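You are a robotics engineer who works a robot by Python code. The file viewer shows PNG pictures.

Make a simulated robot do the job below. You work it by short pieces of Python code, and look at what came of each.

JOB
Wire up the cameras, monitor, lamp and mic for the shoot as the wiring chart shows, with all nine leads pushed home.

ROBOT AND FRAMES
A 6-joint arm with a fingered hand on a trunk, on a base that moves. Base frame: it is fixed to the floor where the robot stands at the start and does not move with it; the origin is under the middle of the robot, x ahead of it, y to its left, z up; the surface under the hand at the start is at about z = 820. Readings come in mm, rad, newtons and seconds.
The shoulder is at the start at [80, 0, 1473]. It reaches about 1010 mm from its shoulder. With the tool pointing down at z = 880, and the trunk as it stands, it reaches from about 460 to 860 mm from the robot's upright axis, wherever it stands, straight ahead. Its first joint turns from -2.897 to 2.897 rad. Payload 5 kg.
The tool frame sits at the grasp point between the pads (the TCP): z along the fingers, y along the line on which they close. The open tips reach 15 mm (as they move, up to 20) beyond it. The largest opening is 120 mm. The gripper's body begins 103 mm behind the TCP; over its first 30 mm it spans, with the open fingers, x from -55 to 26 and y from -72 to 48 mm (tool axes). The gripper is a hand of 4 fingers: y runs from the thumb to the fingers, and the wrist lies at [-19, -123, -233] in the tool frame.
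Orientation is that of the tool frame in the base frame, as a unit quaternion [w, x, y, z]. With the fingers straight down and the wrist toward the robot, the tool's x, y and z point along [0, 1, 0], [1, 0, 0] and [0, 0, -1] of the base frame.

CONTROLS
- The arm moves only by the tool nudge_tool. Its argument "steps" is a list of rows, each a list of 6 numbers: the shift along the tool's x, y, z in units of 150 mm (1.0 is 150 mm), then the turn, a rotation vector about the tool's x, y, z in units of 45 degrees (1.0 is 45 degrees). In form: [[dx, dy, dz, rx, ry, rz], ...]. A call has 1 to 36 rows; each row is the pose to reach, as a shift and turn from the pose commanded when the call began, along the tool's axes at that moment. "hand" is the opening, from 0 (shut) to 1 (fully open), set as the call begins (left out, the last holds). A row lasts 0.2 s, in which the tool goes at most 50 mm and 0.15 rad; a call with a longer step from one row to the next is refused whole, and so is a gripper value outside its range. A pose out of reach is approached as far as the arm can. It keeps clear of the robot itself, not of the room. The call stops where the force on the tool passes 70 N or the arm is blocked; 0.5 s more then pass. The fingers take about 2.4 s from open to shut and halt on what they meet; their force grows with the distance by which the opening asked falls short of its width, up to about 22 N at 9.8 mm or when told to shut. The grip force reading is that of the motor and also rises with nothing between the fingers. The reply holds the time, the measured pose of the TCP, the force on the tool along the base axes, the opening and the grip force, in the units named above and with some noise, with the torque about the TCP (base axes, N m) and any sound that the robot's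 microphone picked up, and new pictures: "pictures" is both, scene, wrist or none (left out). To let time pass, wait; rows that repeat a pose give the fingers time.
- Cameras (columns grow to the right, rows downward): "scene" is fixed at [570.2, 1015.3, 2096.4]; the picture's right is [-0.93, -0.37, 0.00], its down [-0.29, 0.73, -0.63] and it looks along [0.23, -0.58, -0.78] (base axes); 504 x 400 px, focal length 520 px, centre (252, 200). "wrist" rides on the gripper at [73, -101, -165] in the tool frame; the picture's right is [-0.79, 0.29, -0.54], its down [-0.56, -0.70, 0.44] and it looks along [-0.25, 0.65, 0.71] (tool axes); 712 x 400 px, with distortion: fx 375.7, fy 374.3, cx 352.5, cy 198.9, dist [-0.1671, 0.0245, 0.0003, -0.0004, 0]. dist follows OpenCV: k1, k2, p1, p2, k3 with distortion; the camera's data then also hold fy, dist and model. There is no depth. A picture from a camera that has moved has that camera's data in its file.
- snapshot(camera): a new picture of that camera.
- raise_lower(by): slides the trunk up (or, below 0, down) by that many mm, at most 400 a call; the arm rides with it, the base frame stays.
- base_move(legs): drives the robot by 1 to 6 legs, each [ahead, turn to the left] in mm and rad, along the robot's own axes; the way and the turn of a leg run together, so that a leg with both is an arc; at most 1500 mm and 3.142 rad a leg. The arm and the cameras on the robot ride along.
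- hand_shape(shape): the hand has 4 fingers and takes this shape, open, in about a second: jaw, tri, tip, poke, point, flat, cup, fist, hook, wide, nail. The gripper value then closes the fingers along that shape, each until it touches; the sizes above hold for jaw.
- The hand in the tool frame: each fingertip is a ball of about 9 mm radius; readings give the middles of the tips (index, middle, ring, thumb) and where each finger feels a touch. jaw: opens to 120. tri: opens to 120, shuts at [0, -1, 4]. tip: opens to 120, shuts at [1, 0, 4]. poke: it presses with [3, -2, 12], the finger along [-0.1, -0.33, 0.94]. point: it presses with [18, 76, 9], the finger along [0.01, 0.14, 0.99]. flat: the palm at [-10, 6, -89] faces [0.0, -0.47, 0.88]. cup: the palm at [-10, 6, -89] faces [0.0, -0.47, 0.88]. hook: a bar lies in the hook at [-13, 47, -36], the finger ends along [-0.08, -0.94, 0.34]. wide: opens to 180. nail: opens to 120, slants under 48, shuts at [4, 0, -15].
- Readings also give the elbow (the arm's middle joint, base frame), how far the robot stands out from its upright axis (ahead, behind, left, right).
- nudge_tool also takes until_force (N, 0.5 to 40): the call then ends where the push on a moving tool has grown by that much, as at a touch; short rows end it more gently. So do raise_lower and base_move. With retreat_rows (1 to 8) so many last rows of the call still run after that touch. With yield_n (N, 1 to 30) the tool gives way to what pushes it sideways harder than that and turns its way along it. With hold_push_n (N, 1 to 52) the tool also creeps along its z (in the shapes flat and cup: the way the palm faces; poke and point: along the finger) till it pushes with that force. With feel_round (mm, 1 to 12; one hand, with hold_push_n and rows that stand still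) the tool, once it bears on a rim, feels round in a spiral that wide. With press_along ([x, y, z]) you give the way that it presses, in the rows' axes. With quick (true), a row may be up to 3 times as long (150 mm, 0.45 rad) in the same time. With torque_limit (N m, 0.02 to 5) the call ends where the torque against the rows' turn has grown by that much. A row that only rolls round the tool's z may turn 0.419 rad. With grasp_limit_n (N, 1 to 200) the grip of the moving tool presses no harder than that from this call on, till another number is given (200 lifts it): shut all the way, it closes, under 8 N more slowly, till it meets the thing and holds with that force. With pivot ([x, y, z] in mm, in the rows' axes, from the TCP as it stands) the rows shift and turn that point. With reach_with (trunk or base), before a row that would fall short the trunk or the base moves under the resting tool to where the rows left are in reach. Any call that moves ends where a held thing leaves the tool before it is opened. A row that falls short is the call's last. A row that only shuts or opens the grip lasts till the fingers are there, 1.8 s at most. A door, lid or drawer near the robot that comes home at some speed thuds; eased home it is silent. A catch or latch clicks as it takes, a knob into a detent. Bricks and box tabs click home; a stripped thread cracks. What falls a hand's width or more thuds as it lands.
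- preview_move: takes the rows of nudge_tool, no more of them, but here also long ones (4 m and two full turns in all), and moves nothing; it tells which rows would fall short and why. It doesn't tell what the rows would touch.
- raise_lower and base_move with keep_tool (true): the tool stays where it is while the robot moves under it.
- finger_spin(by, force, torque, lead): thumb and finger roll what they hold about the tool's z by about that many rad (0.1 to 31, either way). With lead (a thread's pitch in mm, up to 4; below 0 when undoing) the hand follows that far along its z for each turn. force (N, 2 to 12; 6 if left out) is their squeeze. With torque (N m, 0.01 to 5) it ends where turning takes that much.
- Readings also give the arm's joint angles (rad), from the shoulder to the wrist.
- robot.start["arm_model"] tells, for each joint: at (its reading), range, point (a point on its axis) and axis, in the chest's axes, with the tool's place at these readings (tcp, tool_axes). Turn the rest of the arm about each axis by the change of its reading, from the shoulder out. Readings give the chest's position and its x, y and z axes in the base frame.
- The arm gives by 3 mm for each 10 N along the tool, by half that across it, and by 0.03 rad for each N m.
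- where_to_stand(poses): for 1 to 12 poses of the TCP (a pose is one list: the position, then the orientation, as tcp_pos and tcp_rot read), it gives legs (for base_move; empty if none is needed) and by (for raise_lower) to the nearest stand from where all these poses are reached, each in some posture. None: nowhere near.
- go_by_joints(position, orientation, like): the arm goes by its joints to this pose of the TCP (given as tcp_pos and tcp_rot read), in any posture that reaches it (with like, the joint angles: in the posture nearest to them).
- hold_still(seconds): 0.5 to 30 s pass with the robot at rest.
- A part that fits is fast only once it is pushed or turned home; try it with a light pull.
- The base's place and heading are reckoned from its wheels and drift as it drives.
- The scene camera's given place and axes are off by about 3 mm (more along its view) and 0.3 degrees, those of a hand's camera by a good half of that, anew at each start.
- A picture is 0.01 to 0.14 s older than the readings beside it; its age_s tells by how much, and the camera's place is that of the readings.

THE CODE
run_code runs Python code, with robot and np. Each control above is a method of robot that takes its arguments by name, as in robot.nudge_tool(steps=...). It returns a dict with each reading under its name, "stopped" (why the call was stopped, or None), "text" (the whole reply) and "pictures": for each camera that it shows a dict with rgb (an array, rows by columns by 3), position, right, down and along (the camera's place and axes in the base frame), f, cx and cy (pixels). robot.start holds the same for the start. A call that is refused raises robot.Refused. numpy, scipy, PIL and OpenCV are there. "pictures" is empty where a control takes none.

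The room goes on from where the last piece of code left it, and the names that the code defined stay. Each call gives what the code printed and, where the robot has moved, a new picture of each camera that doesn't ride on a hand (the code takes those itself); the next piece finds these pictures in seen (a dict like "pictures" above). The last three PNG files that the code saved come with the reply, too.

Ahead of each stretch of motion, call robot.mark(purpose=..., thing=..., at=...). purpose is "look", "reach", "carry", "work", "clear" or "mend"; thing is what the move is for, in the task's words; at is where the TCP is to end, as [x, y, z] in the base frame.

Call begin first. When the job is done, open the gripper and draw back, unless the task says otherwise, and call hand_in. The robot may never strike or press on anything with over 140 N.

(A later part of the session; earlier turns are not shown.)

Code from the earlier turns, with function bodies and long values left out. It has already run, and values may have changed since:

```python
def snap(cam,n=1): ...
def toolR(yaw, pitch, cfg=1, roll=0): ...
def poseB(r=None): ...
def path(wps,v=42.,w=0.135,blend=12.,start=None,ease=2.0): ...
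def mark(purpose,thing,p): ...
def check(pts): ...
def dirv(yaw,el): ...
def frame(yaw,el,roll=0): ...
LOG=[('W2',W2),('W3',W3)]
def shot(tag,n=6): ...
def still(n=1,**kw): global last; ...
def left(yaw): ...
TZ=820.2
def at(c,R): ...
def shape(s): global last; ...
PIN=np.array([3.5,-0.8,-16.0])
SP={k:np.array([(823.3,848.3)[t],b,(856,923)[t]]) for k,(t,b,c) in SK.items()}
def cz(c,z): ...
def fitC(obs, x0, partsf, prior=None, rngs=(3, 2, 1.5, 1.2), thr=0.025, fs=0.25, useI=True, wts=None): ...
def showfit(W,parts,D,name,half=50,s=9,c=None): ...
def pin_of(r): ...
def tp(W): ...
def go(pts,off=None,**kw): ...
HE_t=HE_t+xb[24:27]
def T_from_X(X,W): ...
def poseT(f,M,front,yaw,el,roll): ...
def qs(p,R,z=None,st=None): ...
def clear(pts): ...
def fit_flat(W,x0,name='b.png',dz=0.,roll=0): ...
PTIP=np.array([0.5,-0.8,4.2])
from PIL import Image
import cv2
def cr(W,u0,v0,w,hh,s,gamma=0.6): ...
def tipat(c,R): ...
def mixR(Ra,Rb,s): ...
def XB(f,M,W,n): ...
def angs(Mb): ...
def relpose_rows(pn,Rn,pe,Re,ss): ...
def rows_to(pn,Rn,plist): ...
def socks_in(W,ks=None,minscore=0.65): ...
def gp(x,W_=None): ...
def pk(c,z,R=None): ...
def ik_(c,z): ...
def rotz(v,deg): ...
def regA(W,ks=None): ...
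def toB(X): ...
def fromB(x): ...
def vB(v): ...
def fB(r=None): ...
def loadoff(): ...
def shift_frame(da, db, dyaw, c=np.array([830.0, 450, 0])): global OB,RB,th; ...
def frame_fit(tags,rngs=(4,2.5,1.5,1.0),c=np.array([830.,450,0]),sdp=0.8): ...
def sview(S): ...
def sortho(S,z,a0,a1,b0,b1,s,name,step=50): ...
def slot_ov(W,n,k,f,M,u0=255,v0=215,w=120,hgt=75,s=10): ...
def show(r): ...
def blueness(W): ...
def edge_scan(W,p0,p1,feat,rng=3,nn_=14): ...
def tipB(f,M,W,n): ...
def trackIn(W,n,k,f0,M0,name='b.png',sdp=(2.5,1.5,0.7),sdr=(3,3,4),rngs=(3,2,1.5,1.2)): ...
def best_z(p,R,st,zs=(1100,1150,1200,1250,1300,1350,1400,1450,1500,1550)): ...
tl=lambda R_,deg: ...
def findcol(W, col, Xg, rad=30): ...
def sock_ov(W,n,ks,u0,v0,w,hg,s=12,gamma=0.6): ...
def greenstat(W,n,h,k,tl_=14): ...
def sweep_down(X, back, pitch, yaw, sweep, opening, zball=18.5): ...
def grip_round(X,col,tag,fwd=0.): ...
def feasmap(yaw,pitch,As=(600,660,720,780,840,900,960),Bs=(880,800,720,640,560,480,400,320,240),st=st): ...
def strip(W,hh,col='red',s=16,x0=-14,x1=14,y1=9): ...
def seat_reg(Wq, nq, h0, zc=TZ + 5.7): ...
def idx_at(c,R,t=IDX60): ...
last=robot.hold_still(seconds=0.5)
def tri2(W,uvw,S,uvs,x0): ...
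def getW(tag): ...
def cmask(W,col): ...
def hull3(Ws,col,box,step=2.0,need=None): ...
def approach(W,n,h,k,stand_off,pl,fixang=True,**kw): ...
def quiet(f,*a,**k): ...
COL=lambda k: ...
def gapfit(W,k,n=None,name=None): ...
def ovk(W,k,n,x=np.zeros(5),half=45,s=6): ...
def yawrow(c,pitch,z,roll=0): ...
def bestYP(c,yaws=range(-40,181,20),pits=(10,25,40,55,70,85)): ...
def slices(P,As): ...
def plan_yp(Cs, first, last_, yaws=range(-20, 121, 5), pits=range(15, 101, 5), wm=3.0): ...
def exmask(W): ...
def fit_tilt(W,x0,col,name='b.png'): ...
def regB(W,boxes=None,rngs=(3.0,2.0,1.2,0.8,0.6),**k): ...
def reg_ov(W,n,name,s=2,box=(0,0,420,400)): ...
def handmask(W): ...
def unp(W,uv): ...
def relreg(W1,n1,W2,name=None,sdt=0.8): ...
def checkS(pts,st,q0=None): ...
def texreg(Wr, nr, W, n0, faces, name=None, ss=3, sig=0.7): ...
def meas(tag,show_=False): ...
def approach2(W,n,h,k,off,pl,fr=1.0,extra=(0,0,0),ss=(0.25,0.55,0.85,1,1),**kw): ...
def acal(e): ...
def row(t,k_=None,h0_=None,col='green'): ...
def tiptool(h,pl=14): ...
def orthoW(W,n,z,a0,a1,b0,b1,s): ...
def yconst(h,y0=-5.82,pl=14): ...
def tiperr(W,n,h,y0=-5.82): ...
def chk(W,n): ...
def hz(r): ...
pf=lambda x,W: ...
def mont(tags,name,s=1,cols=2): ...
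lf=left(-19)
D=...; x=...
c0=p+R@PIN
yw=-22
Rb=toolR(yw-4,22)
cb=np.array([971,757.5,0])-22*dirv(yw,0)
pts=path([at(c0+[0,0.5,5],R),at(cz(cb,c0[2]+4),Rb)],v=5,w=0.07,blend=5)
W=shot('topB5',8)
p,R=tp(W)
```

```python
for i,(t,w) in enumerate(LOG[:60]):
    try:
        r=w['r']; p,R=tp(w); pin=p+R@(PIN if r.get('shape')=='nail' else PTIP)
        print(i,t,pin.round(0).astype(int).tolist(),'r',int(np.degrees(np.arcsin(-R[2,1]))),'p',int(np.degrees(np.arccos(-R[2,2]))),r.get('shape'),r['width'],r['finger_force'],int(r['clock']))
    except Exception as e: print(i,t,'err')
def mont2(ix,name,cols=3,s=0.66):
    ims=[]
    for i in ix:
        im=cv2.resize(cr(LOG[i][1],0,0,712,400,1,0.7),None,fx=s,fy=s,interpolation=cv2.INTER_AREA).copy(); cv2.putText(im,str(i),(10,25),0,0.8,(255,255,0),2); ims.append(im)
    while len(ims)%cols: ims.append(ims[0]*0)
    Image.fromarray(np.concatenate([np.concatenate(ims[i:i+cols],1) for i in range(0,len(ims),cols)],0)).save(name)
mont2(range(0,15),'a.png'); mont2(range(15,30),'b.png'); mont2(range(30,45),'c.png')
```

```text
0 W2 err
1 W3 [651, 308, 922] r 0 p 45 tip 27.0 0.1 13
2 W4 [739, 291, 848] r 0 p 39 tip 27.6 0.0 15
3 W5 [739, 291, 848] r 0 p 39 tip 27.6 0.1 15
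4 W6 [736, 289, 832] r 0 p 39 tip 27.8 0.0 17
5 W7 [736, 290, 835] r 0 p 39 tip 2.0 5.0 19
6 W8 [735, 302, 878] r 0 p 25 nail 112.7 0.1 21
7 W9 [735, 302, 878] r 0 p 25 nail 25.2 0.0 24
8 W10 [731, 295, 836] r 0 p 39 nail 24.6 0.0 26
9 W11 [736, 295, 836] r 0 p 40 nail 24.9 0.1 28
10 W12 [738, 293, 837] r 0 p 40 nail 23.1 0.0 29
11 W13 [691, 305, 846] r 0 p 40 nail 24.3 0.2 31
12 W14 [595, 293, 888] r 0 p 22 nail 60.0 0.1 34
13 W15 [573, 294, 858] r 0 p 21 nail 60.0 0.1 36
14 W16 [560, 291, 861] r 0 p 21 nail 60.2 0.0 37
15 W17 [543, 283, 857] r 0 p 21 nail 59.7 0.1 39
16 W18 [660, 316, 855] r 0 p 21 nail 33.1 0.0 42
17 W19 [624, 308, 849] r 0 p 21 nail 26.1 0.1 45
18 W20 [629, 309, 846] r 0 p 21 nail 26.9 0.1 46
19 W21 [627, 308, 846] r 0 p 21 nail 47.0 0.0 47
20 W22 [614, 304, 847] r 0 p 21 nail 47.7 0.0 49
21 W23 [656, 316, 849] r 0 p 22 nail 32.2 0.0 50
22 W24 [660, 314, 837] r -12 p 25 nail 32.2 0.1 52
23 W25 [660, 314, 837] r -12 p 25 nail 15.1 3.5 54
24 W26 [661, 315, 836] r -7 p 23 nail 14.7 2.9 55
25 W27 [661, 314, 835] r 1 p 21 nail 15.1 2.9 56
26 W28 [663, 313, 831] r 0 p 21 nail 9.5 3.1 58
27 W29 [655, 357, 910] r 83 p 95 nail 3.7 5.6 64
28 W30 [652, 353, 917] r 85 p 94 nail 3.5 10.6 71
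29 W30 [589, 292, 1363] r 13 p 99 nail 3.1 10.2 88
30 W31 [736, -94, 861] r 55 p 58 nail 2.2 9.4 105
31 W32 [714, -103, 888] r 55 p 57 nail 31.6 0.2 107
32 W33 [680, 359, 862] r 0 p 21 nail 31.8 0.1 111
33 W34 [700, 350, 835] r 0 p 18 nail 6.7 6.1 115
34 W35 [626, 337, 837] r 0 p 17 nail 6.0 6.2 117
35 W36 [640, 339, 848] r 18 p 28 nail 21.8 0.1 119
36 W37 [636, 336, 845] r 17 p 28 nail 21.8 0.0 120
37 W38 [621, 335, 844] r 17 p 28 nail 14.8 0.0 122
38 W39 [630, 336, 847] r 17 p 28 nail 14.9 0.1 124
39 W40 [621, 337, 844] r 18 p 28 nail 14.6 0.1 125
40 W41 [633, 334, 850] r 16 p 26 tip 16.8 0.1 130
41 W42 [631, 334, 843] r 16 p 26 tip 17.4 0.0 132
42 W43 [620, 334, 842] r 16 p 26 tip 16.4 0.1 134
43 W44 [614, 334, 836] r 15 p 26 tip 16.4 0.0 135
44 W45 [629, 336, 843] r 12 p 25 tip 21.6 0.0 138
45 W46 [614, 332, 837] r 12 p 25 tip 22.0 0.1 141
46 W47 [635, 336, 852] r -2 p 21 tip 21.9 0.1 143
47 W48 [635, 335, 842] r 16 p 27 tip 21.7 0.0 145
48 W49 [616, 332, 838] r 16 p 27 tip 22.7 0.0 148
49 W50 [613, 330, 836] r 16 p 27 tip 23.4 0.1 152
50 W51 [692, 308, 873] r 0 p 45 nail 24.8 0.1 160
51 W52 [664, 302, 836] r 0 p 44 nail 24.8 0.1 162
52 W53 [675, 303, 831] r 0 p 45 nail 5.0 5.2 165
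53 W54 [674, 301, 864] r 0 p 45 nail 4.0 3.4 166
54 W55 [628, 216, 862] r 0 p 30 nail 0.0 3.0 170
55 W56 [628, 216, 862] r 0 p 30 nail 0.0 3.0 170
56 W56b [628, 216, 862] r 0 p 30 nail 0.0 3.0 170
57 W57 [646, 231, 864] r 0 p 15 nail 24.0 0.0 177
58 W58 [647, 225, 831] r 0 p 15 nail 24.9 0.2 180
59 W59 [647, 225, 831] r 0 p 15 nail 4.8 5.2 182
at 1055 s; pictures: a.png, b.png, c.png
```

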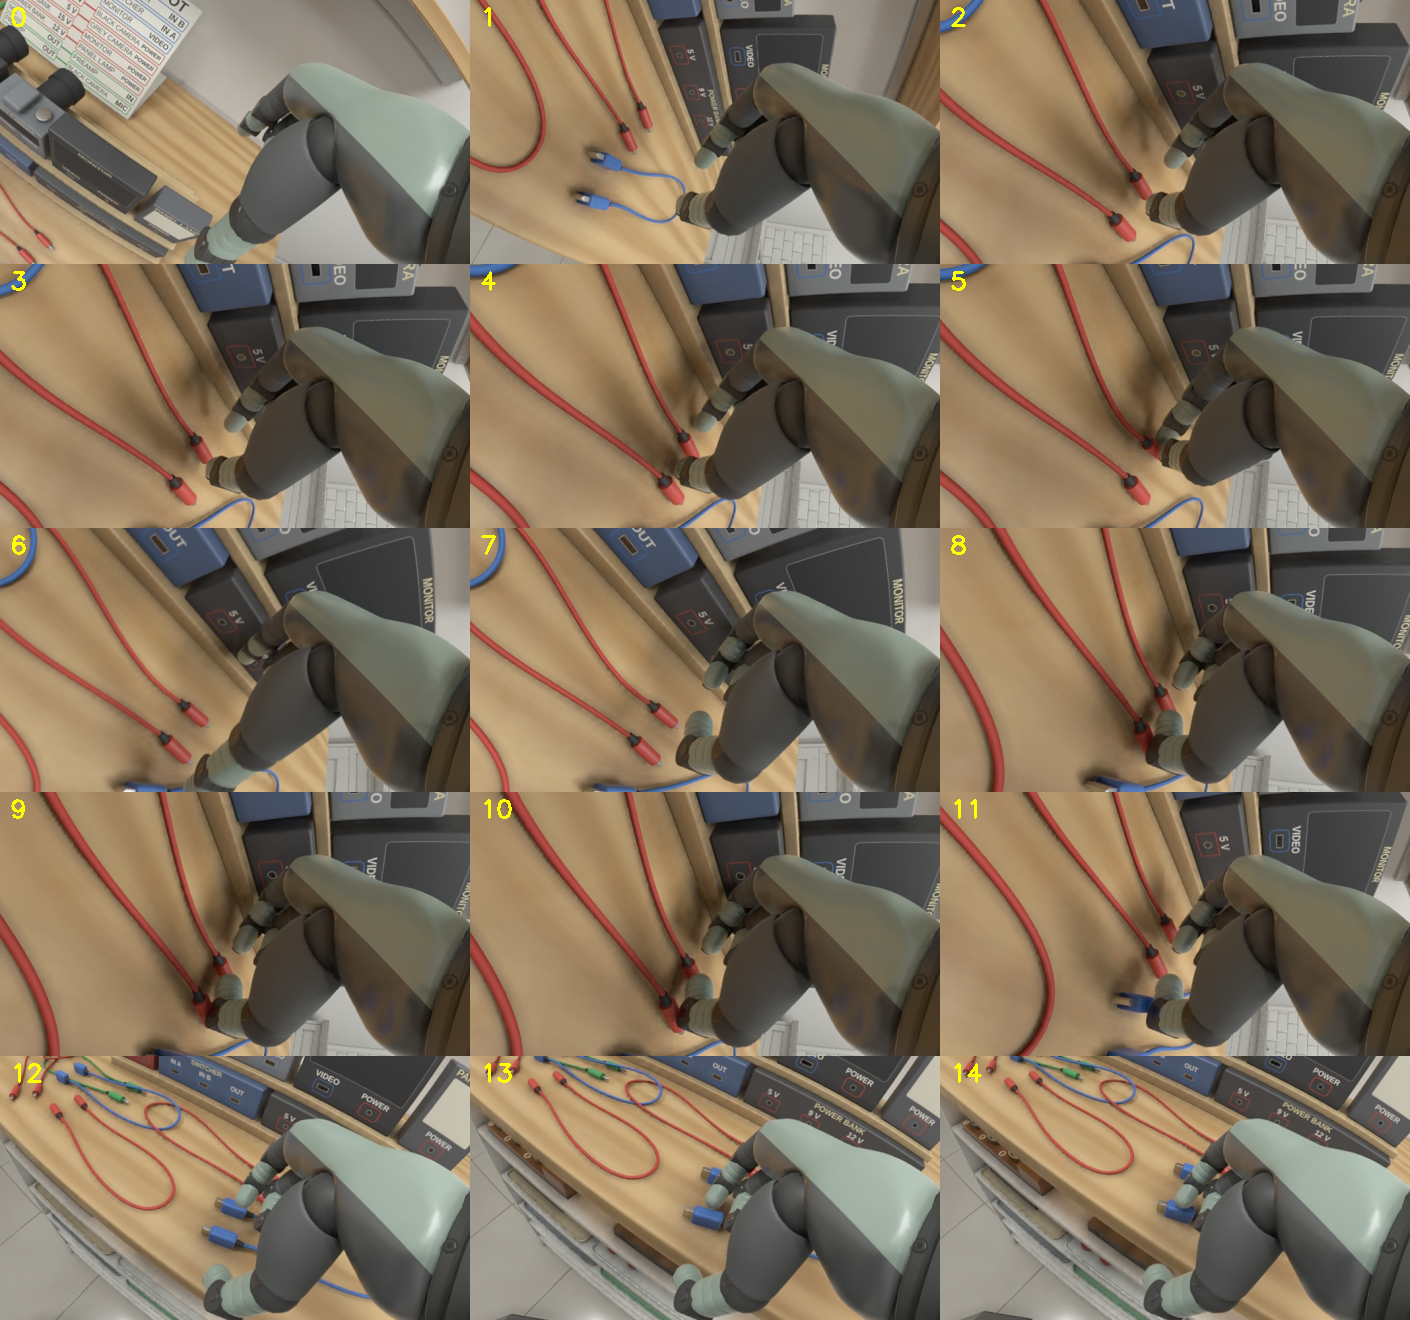

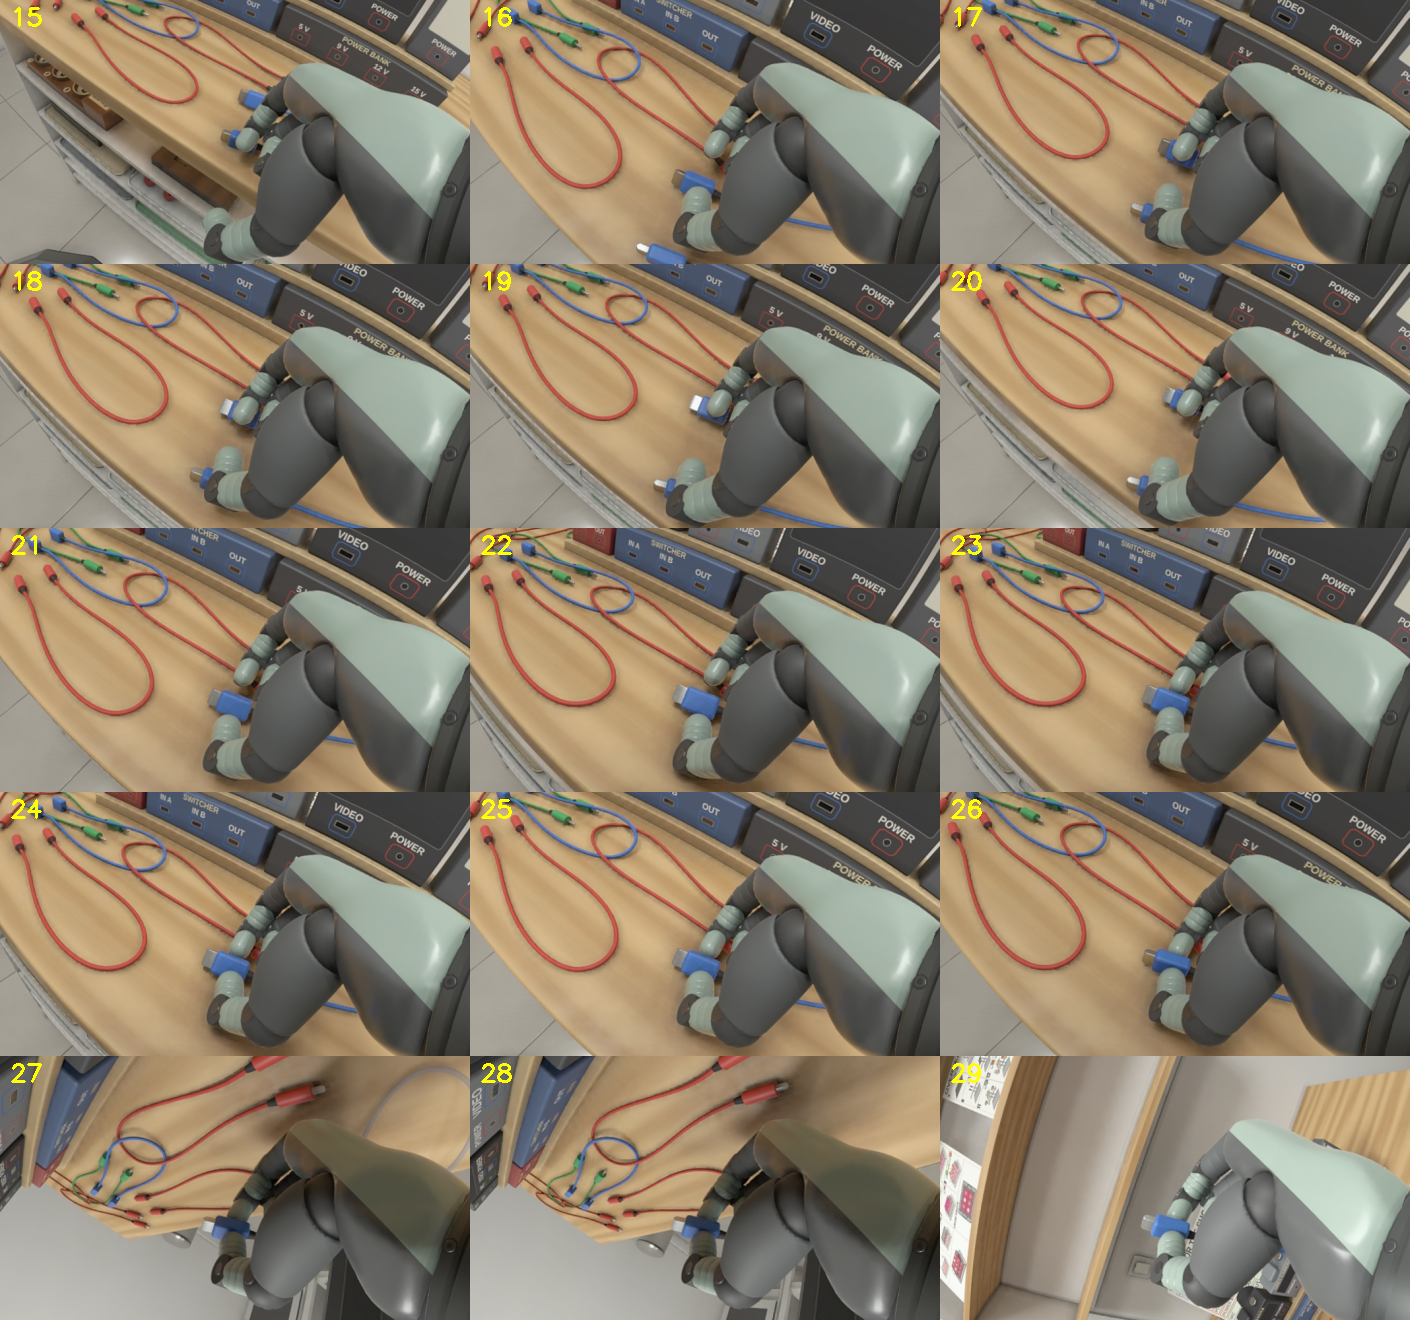

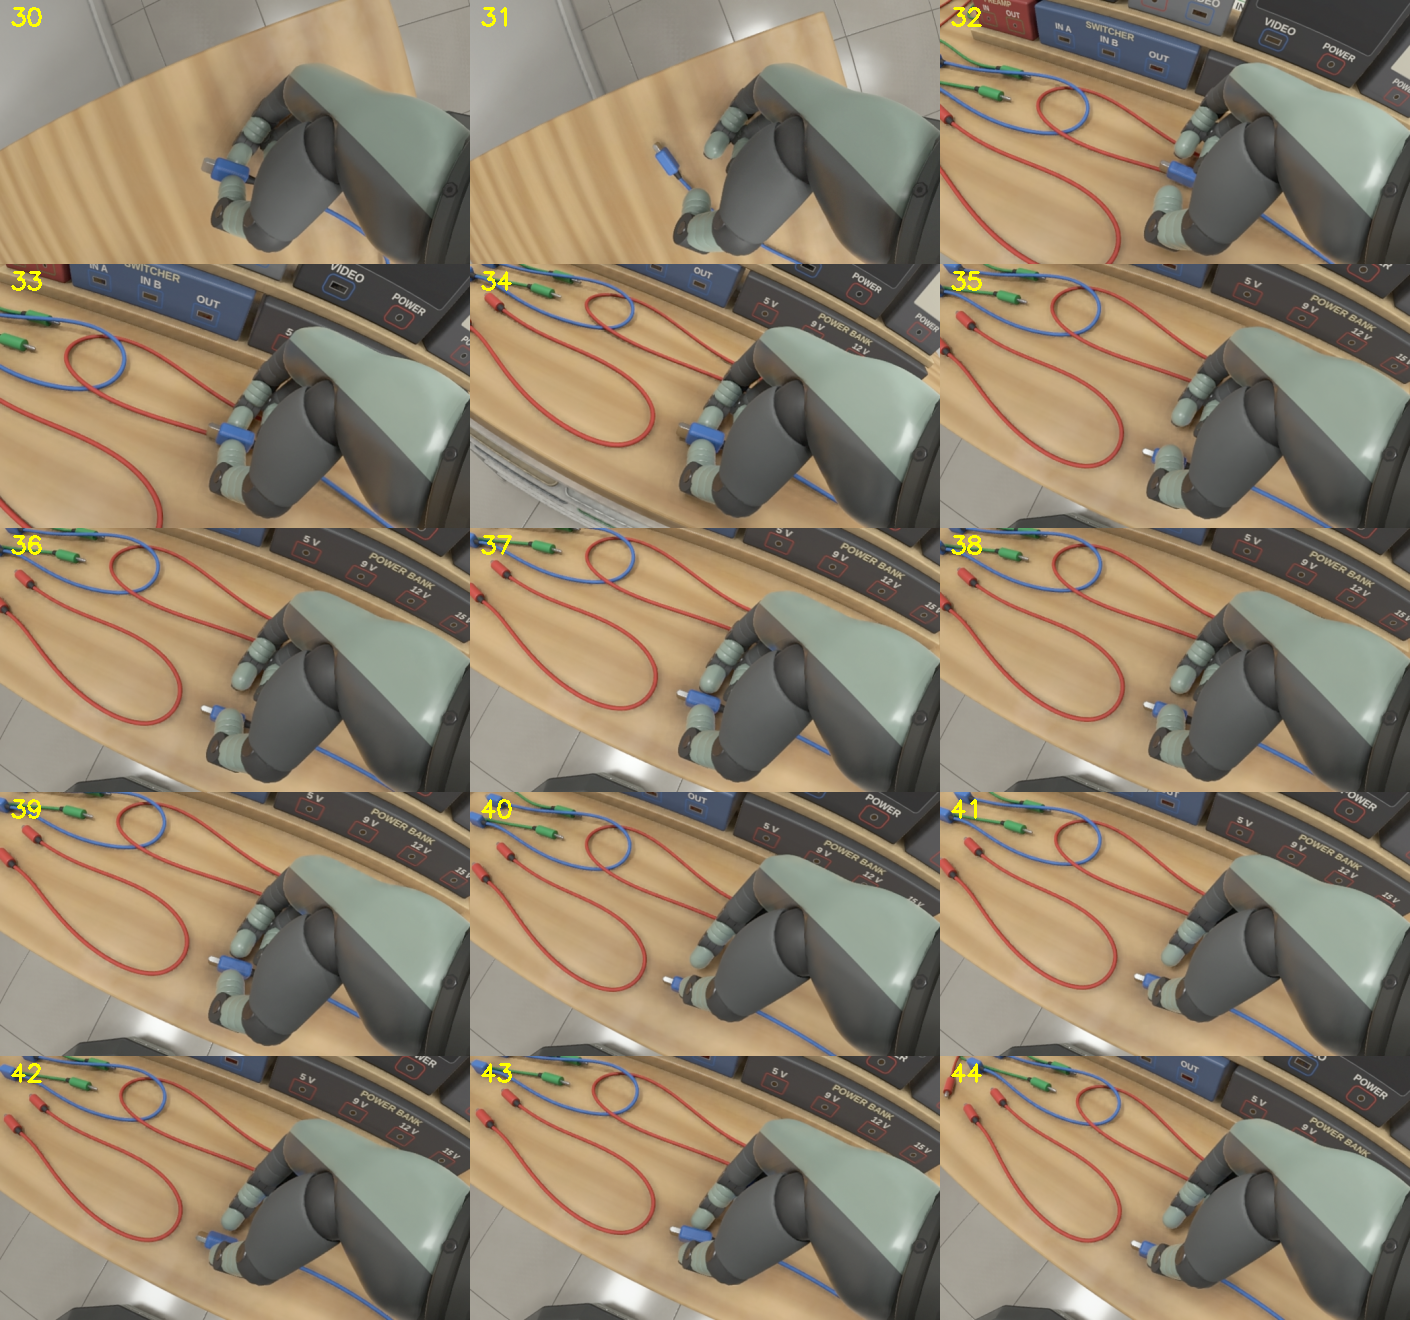

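```python
for r0 in (100,115):
    x,e,D,sd=fitC([W],np.r_[977,770,-19,r0,0],pf,prior=lambda x:np.r_[(x[3]-r0)/30,x[4]/0.3],wts=(1,.6,.3),useI=False,rngs=(6,4,3,2,1.5)); print(x.round(1),round(e,3),sd.round(1))
Xu=np.r_[x[:2]+left(x[2])[:2]*3,TZ+9.4,x[2],0,90]
Rg=toolR(Xu[3]-2.5,40); cg=cz(Xu[:3]-22*dirv(Xu[3],0),TZ+13.5); pg_,_=tipat(cg,Rg)
f=Rg.T@(Xu[:3]-pg_); M=Rg.T@frame(Xu[3],0,90)
print('grasp',qs(pg_,Rg)); clear([(pg_,Rg)])
k='GC_VID'
for z in (1300,1350,1384):
    print(z,[qs(*poseT(f,M,SP[k]+[d,0,0],0,0,180),z=z) for d in (-40,0)])
clear([poseT(f,M,SP[k],0,0,180)])
wps=[(pg_+[0,0,25],Rg),poseT(f,M,[915,790,900],-15,8,90),poseT(f,M,[810,765,990],-10,18,90),poseT(f,M,[765,620,1005],-12,18,90),poseT(f,M,[750,470,1000],-15,15,105),poseT(f,M,[750,365,985],-12,8,150),poseT(f,M,[780,378,945],-3,2,180),poseT(f,M,SP[k]+[-32,0,1],0,0,180)]
pts=path(wps,v=30,w=0.11,blend=14,start=(pg_,Rg)); print(check(pts).round(2)); clear(pts)
mont(['W168','W169','W172','W177'],'a.png')
```

```text
[976.7 770.1 -19.3 110.8   0. ] 0.114 [0.1 0.1 0.4 1.3 0.2]
[976.7 770.1 -19.3 110.9   0. ] 0.111 [0.1 0.1 0.4 1.3 0.2]
grasp (array([-0.32,  0.52,  1.02, -0.91, -1.55,  2.55]), np.float64(0.45))
clearance cam, wrist, body [201. 218.  63.] at rows [0 0 0]
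1300 [(array([ 1.06,  0.74,  1.03,  0.92, -1.98,  1.53]), np.float64(0.02)), (array([ 1.01,  0.81,  0.88,  0.9 , -1.9 ,  1.51]), np.float64(0.11))]
1350 [(array([ 1.06,  0.74,  0.88,  0.87, -1.89,  1.41]), np.float64(0.11)), (array([ 1.01,  0.83,  0.71,  0.87, -1.8 ,  1.38]), np.float64(0.21))]
1384 [(array([ 1.06,  0.75,  0.75,  0.85, -1.82,  1.32]), np.float64(0.19)), (array([ 1.01,  0.88,  0.51,  0.84, -1.7 ,  1.27]), np.float64(0.16))]
clearance cam, wrist, body [ 58. 136.  48.] at rows [0 0 0]
n 34 qmin [-0.46 -0.22  0.71 -1.1  -1.88  1.31] qmax [ 1.12  0.77  2.34  0.89 -1.28  2.52] nan 0 maxstep 0.18
[[-0.32  0.52  1.05 -0.91 -1.57  2.52]
 [-0.33  0.47  1.19 -0.93 -1.61  2.47]
 [-0.36  0.38  1.35 -0.96 -1.63  2.44]
 [-0.39  0.3   1.5  -1.   -1.65  2.42]
 [-0.41  0.22  1.63 -1.02 -1.65  2.39]
 [-0.43  0.15  1.76 -1.05 -1.66  2.36]
 [-0.44  0.09  1.87 -1.07 -1.66  2.34]
 [-0.46  0.02  1.99 -1.09 -1.66  2.32]
 [-0.46 -0.03  2.08 -1.1  -1.65  2.3 ]
 [-0.41 -0.08  2.14 -1.08 -1.61  2.27]
 [-0.34 -0.12  2.18 -1.06 -1.57  2.24]
 [-0.26 -0.15  2.23 -1.02 -1.52  2.2 ]
 [-0.17 -0.18  2.26 -0.98 -1.46  2.16]
 [-0.08 -0.21  2.3  -0.92 -1.4   2.1 ]
 [ 0.05 -0.22  2.32 -0.8  -1.34  2.03]
 [ 0.19 -0.21  2.34 -0.66 -1.3   1.94]
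 [ 0.33 -0.18  2.34 -0.52 -1.28  1.84]
 [ 0.46 -0.15  2.33 -0.38 -1.28  1.74]
 [ 0.58 -0.11  2.31 -0.24 -1.3   1.65]
 [ 0.68 -0.05  2.28 -0.08 -1.36  1.58]
 [ 0.78  0.01  2.24  0.07 -1.45  1.54]
 [ 0.86  0.07  2.18  0.2  -1.52  1.51]
 [ 0.94  0.13  2.11  0.32 -1.59  1.49]
 [ 1.    0.2   2.02  0.43 -1.66  1.49]
 [ 1.05  0.27  1.92  0.53 -1.71  1.49]
 [ 1.09  0.33  1.8   0.62 -1.75  1.48]
 [ 1.12  0.39  1.68  0.69 -1.79  1.48]
 [ 1.12  0.44  1.56  0.74 -1.82  1.48]
 [ 1.12  0.49  1.44  0.79 -1.85  1.48]
 [ 1.12  0.54  1.3   0.84 -1.87  1.46]
 [ 1.12  0.6   1.13  0.88 -1.88  1.44]
 [ 1.11  0.67  0.95  0.89 -1.88  1.4 ]
 [ 1.06  0.74  0.78  0.86 -1.82  1.34]
 [ 1.05  0.77  0.71  0.85 -1.8   1.31]]
clearance cam, wrist, body [ 90. 168.  63.] at rows [33 33  0]
at 1055 s; pictures: a.png
```

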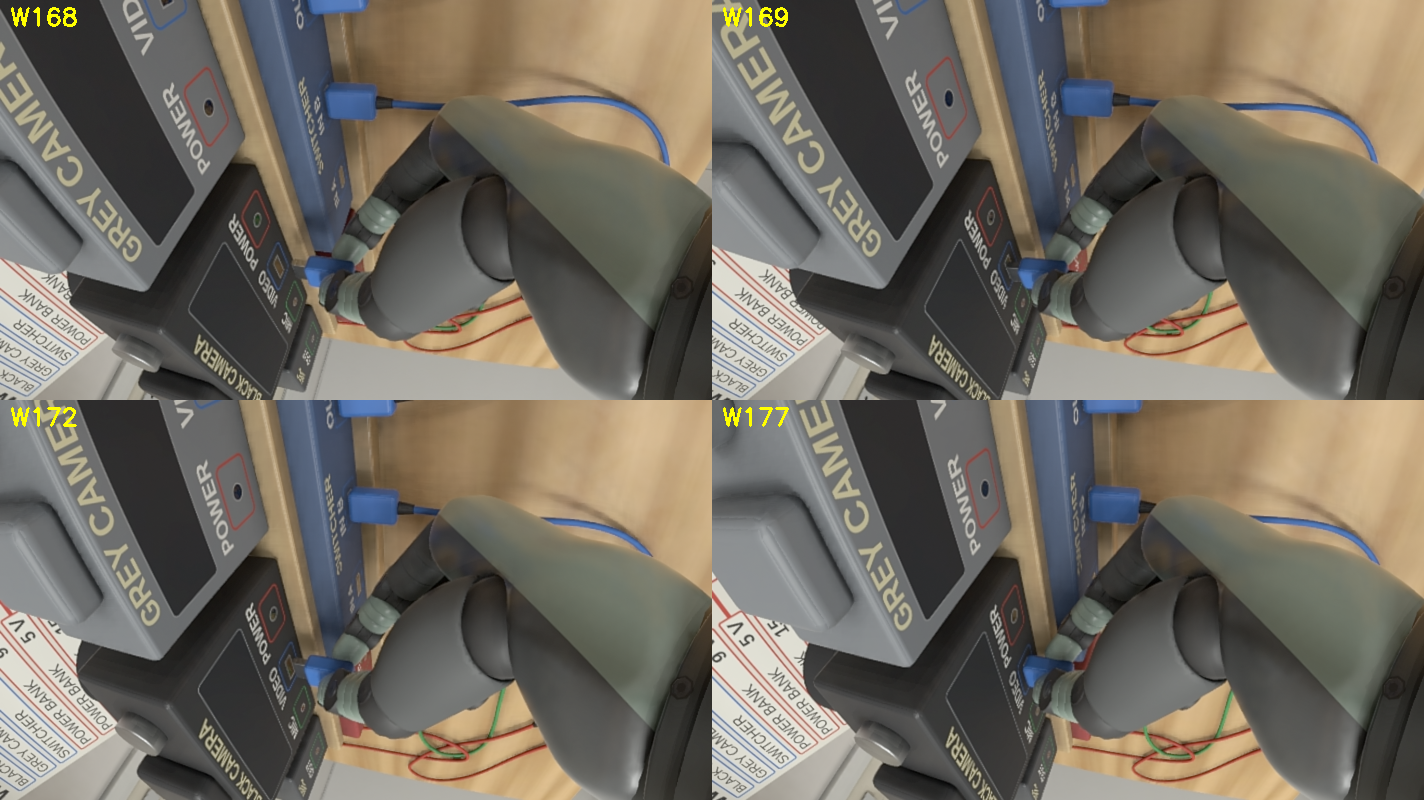

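```python
for pit in (40,45,50):
    Rg=toolR(Xu[3]-2.5,pit); pg_,_=tipat(cg,Rg); f=Rg.T@(Xu[:3]-pg_); M=Rg.T@frame(Xu[3],0,90)
    print(pit,'grasp',qs(pg_,Rg),[qs(*poseT(f,M,SP[k]+[d,0,0],0,0,180)) for d in (-40,0)])
    pS,RS=poseT(f,M,SP[k],0,0,176); clear([(pS,RS)]); print('   cam',(pS+RS@np.array(HE_t)).round(0),[(pS+RS@np.array(t)).round(0) for t in ([8,25,-30],[8,45,-70],[26,48,-103],[26,0,-103],[-55,48,-103],[26,48,-150])])
```

```text
40 grasp (array([-0.32,  0.52,  1.02, -0.91, -1.55,  2.55]), np.float64(0.45)) [(array([ 1.06,  0.76,  0.74,  0.85, -1.81,  1.32]), np.float64(0.19)), (array([ 1.01,  0.88,  0.5 ,  0.84, -1.7 ,  1.26]), np.float64(0.15))]
clearance cam, wrist, body [ 58. 137.  48.] at rows [0 0 0]
   cam [ 776.  211. 1044.] [array([809., 349., 901.]), array([783., 317., 885.]), array([775., 280., 884.]), array([777., 283., 932.]), array([713., 332., 883.]), array([745., 244., 888.])]
45 grasp (array([-0.33,  0.5 ,  1.02, -0.97, -1.51,  2.63]), np.float64(0.37)) [(array([ 1.07,  0.67,  0.91,  0.87, -1.8 ,  1.43]), np.float64(0.21)), (array([ 1.01,  0.76,  0.74,  0.87, -1.71,  1.41]), np.float64(0.3))]
clearance cam, wrist, body [ 74. 151.  56.] at rows [0 0 0]
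   cam [ 761.  216. 1044.] [array([807., 350., 901.]), array([778., 321., 884.]), array([767., 285., 884.]), array([769., 288., 932.]), array([710., 342., 883.]), array([734., 251., 888.])]
50 grasp (array([-0.35,  0.47,  1.  , -1.04, -1.48,  2.73]), np.float64(0.28)) [(array([ 1.07,  0.6 ,  1.04,  0.89, -1.77,  1.53]), np.float64(0.23)), (array([ 1.02,  0.67,  0.91,  0.89, -1.69,  1.52]), np.float64(0.31))]
clearance cam, wrist, body [ 90. 163.  64.] at rows [0 0 0]
   cam [ 746.  223. 1044.] [array([804., 352., 901.]), array([773., 325., 884.]), array([759., 290., 884.]), array([761., 293., 932.]), array([707., 352., 882.]), array([723., 260., 888.])]
at 1055 s; pictures: none, as the robot has not moved
```

```python
Rg=toolR(Xu[3]-2.5,47); p,R=poseB(); c0=p+R@PIN; lf=left(-20)
pts=path([at(c0+lf*5+[0,0,12],R),tipat(cz(cg+lf*8-8*dirv(-20,0),TZ+52),Rg)],v=14,w=0.11,blend=8); check(pts)
mark('reach','blue plug for GREY CAMERA VIDEO',tipat(cg,Rg)[0])
go(pts); shape('tip')
W=shot('hovB2',8); Image.fromarray(cr(W,0,0,712,400,2,0.7)).save('a.png')
Xu=fit_flat(W,[Xu[0],Xu[1],Xu[3]],roll=90)
S=snap('scene',8); sortho(S,TZ+3,560,1060,560,950,2.5,'c.png')
```

```text
n 6 qmin [-0.36  0.47  0.82 -0.99 -1.7   2.37] qmax [-0.23  0.7   1.16 -0.72 -1.58  2.57] nan 0 maxstep 0.1
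t 1056.8 p [949.  792.7 876. ] F [-0.5  0.4 -0.6] w 32.5 gf 0.0 stop 
t 1057.7 p [949.  792.4 875.9] F [-0.1  0.6  0.4] w 109.7 gf 0.0 stop 
[977.916 769.74  -18.845 110.813] 0.31 102
flat [977.4 769.7 829.5 -19.8  -0.2 105.1] 0.12
at 1058 s; pictures: scene, a.png, b.png, c.png
```

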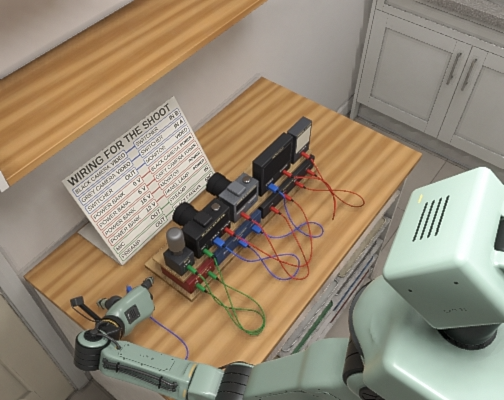

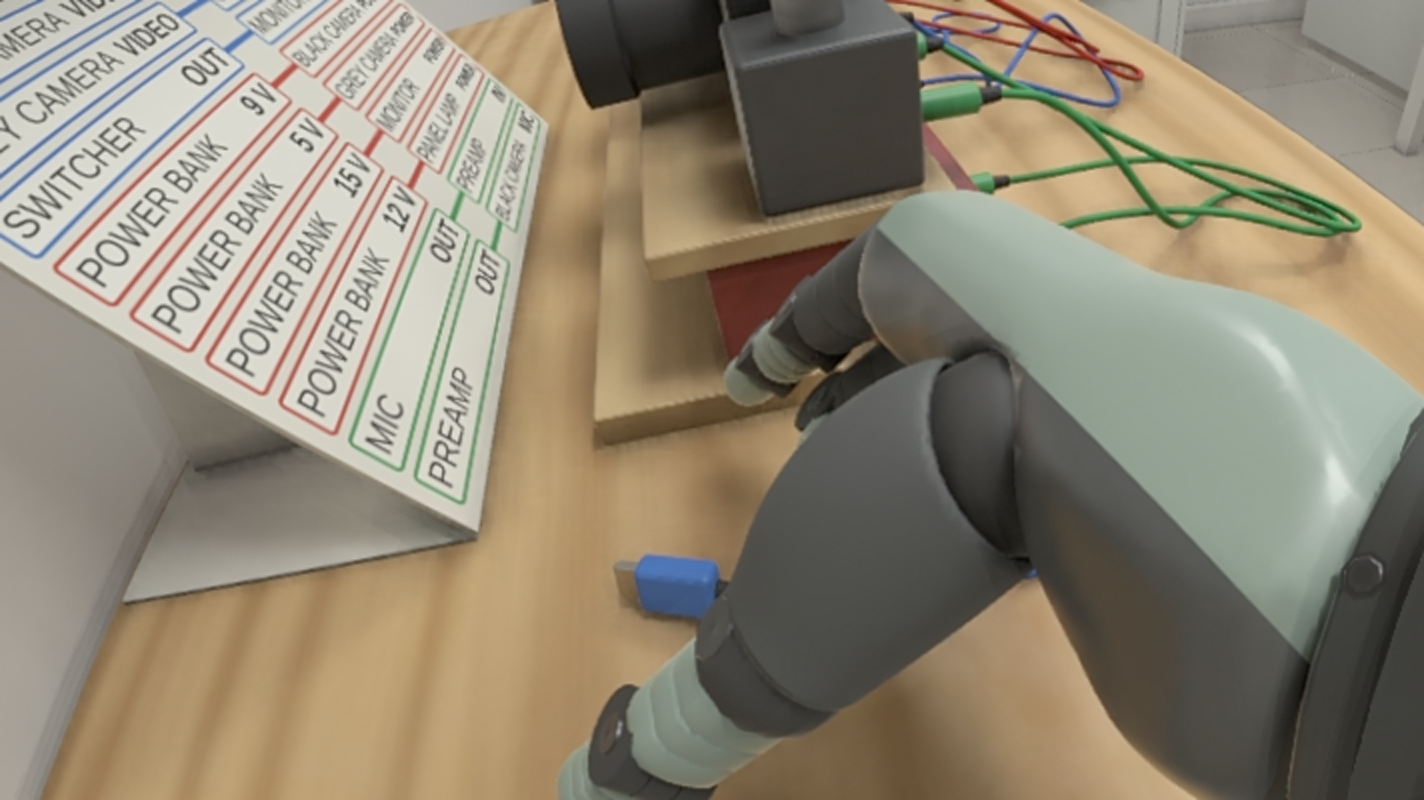

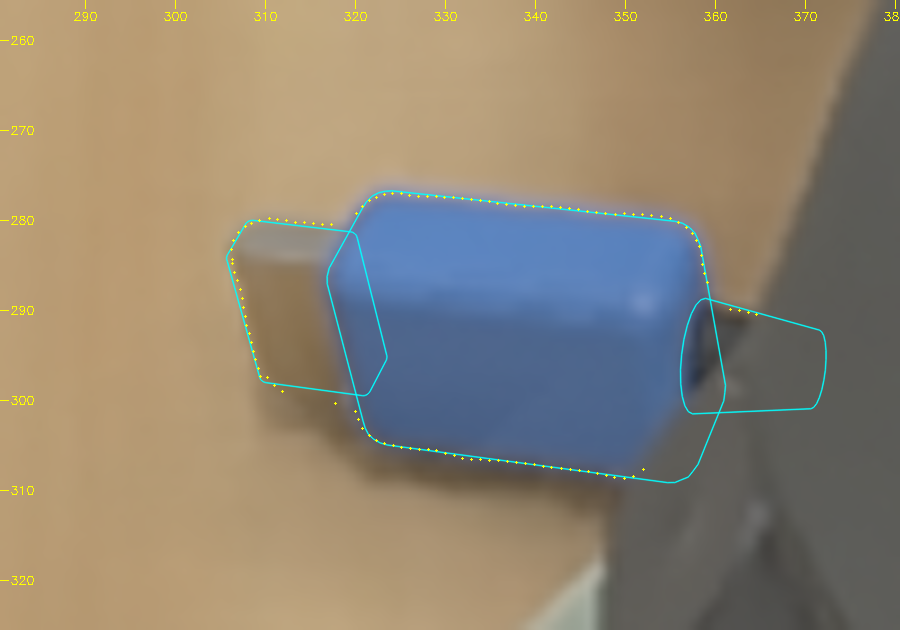

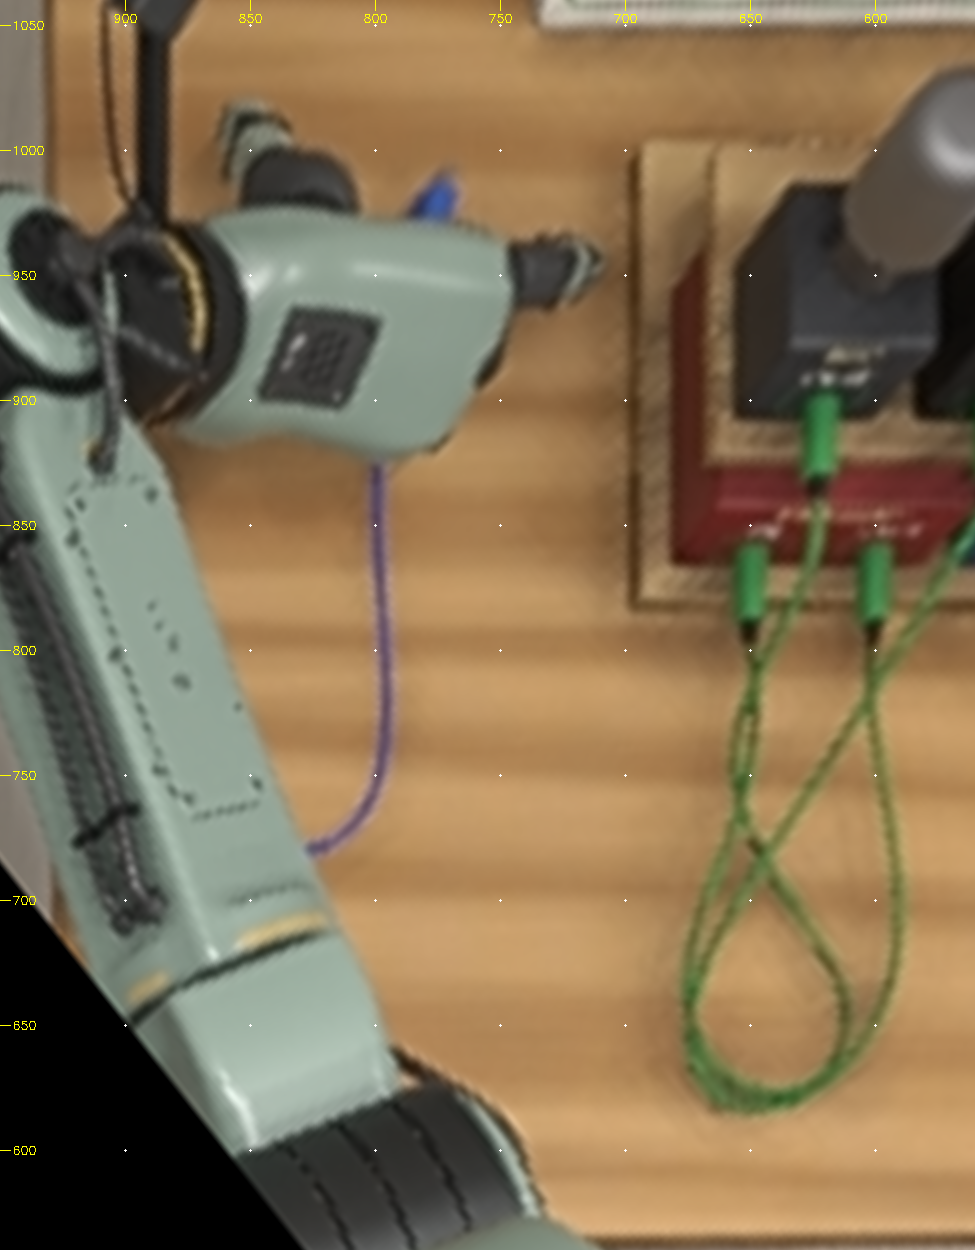

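```python
x,e,D,sd=fitC([W],np.r_[977,770,-19,110,0],pf,prior=lambda x:np.r_[(x[3]-110)/30,x[4]/0.3],wts=(1,.6,.3),useI=False,rngs=(4,3,2,1.5)); print(x.round(1),round(e,3))
yw=x[2]; Xu=np.r_[x[:2]+left(yw)[:2]*1.5,TZ+9.4,yw,0,90]
Rg=toolR(yw-2.5,47); pw,Rw=tp(W); p,R=poseB(); cg=cz(Xu[:3]-21*dirv(yw,0),TZ+13.5)+(p-pw)
pts=path([tipat(cz(cg,TZ+36),Rg),tipat(cz(cg,TZ+16),Rg)],v=5,blend=6); print(len(pts))
go(pts,hand=26/120)
W=shot('preB2',8); p,R=tp(W); print([(p+R@np.array(last['fingertips'][i])).round(1) for i in (0,3)],last['fingertips'])
Image.fromarray(cr(W,200,130,280,240,4,0.6)).save('a.png')
x,e,D,sd=fitC([W],x,pf,prior=lambda x:np.r_[(x[3]-110)/3,x[4]/0.3],wts=(1,.6,.3),useI=False,rngs=(6,4,3,2,1.5)); print(x.round(1),round(e,3)); showfit(W,pf(x,W),D,'b.png',s=9)
Mx=frame(x[2],0,0); print('pinch in plug',(Mx.T@(p+R@PTIP-np.r_[x[:2],TZ])).round(1))
```

```text
[977.3 770.2 -19.8 104.9  -0. ] 0.134
10
t 1060.2 p [954.3 776.7 837.1] F [0.9 0.3 0.3] w 25.3 gf 0.1 stop 
[array([950.4, 755.1, 835.4]), array([964.1, 795.7, 835.2])] [[1.9, 21.5, 4.6], [-10.7, -3.5, -54.9], [-33.6, -7.9, -64.9], [-0.1, -21.3, 2.7]]
[976.3 774.9 -16.3  92.4  -0.1] 0.308
pinch in plug [-18.2  -4.   14.4]
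at 1060 s; pictures: scene, a.png, b.png
```

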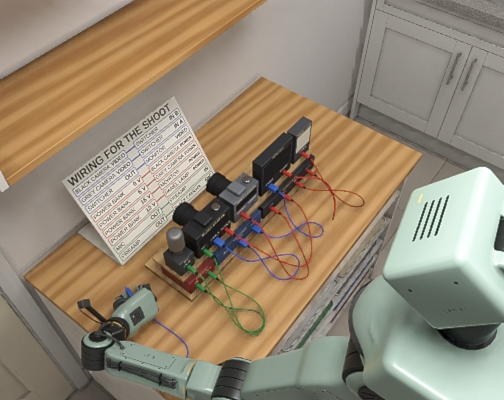

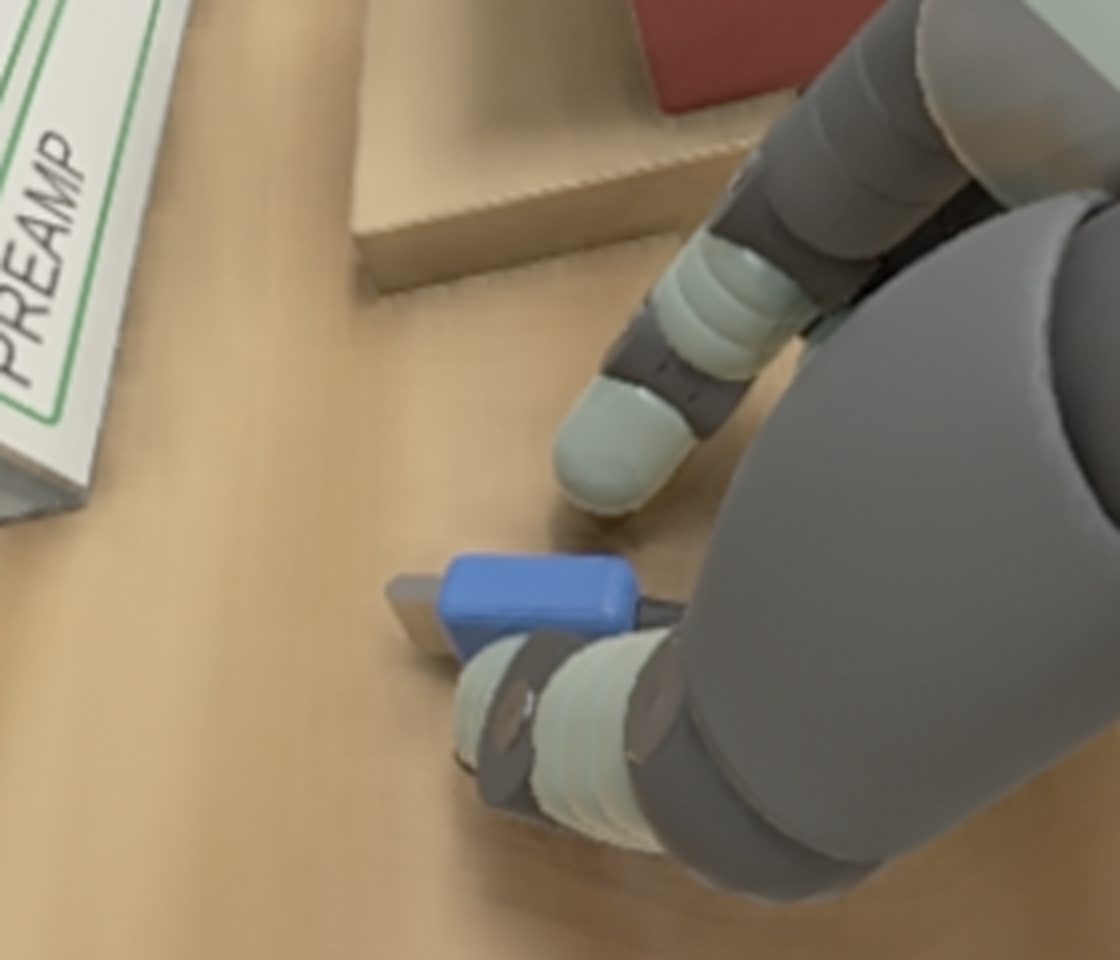

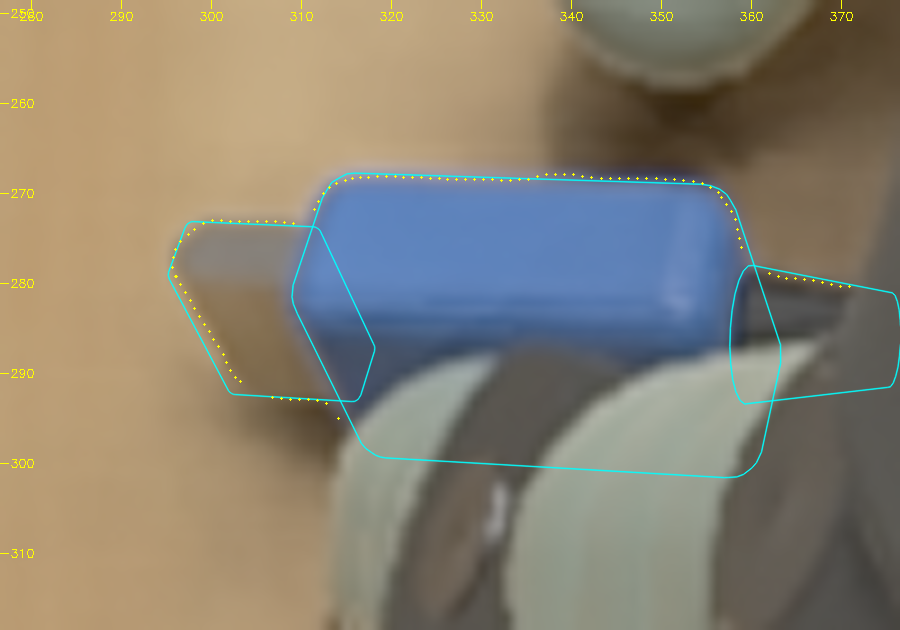

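```python
yw=x[2]; Xu=np.r_[x[:2],TZ+9.4,yw,0,90]; Rg=toolR(yw-2.0,47); pw,Rw=tp(W); p,R=poseB(); cg=cz(Xu[:3]-21*dirv(yw,0),TZ+13.2)+(p-pw)
pts=path([tipat(cg,Rg)],v=3,w=0.05,blend=5); go(pts+[pts[-1]],hand=16/120)
still(4,hand=0,grasp_limit_n=10)
W=shot('gB2',10); p,R=tp(W); print([(p+R@np.array(last['fingertips'][i])).round(1) for i in (0,3)],last['fingertips'])
Image.fromarray(cr(W,200,130,280,240,4,0.6)).save('a.png')
Xg=fit_flat(W,[x[0],x[1],x[2]],roll=90); f0,M0=T_from_X(Xg,W); print('pinch in plug',(M0.T@(pin_of(last)-f0)).round(1))
```

```text
t 1061.5 p [952.8 783.4 837.2] F [0.4 0.4 0.8] w 16.6 gf 0.1 stop 
t 1063.2 p [952.8 783.3 837.1] F [ 0.8 -0.1 -0.1] w 10.3 gf 9.9 stop 
   | mean F [-0.  -0.1  0.1]
   | touch: [[1.6, 5.6, 4.3], -, -, [0.5, -7.0, 3.9]]
[array([953. , 769.5, 836.4]), array([959.4, 794.6, 834.5])] [[2.6, 13.0, 3.8], [-10.6, -4.2, -67.8], [-33.3, -6.9, -76.1], [0.0, -12.8, 3.8]]
[976.828 775.975  -9.901  90.331] 0.19 60
flat [975.8 776.5 829.5 -13.1  -0.1  89.9] 0.16
pinch in plug [-20.4   5.9  -0.1]
at 1063 s; pictures: scene, a.png, b.png
```

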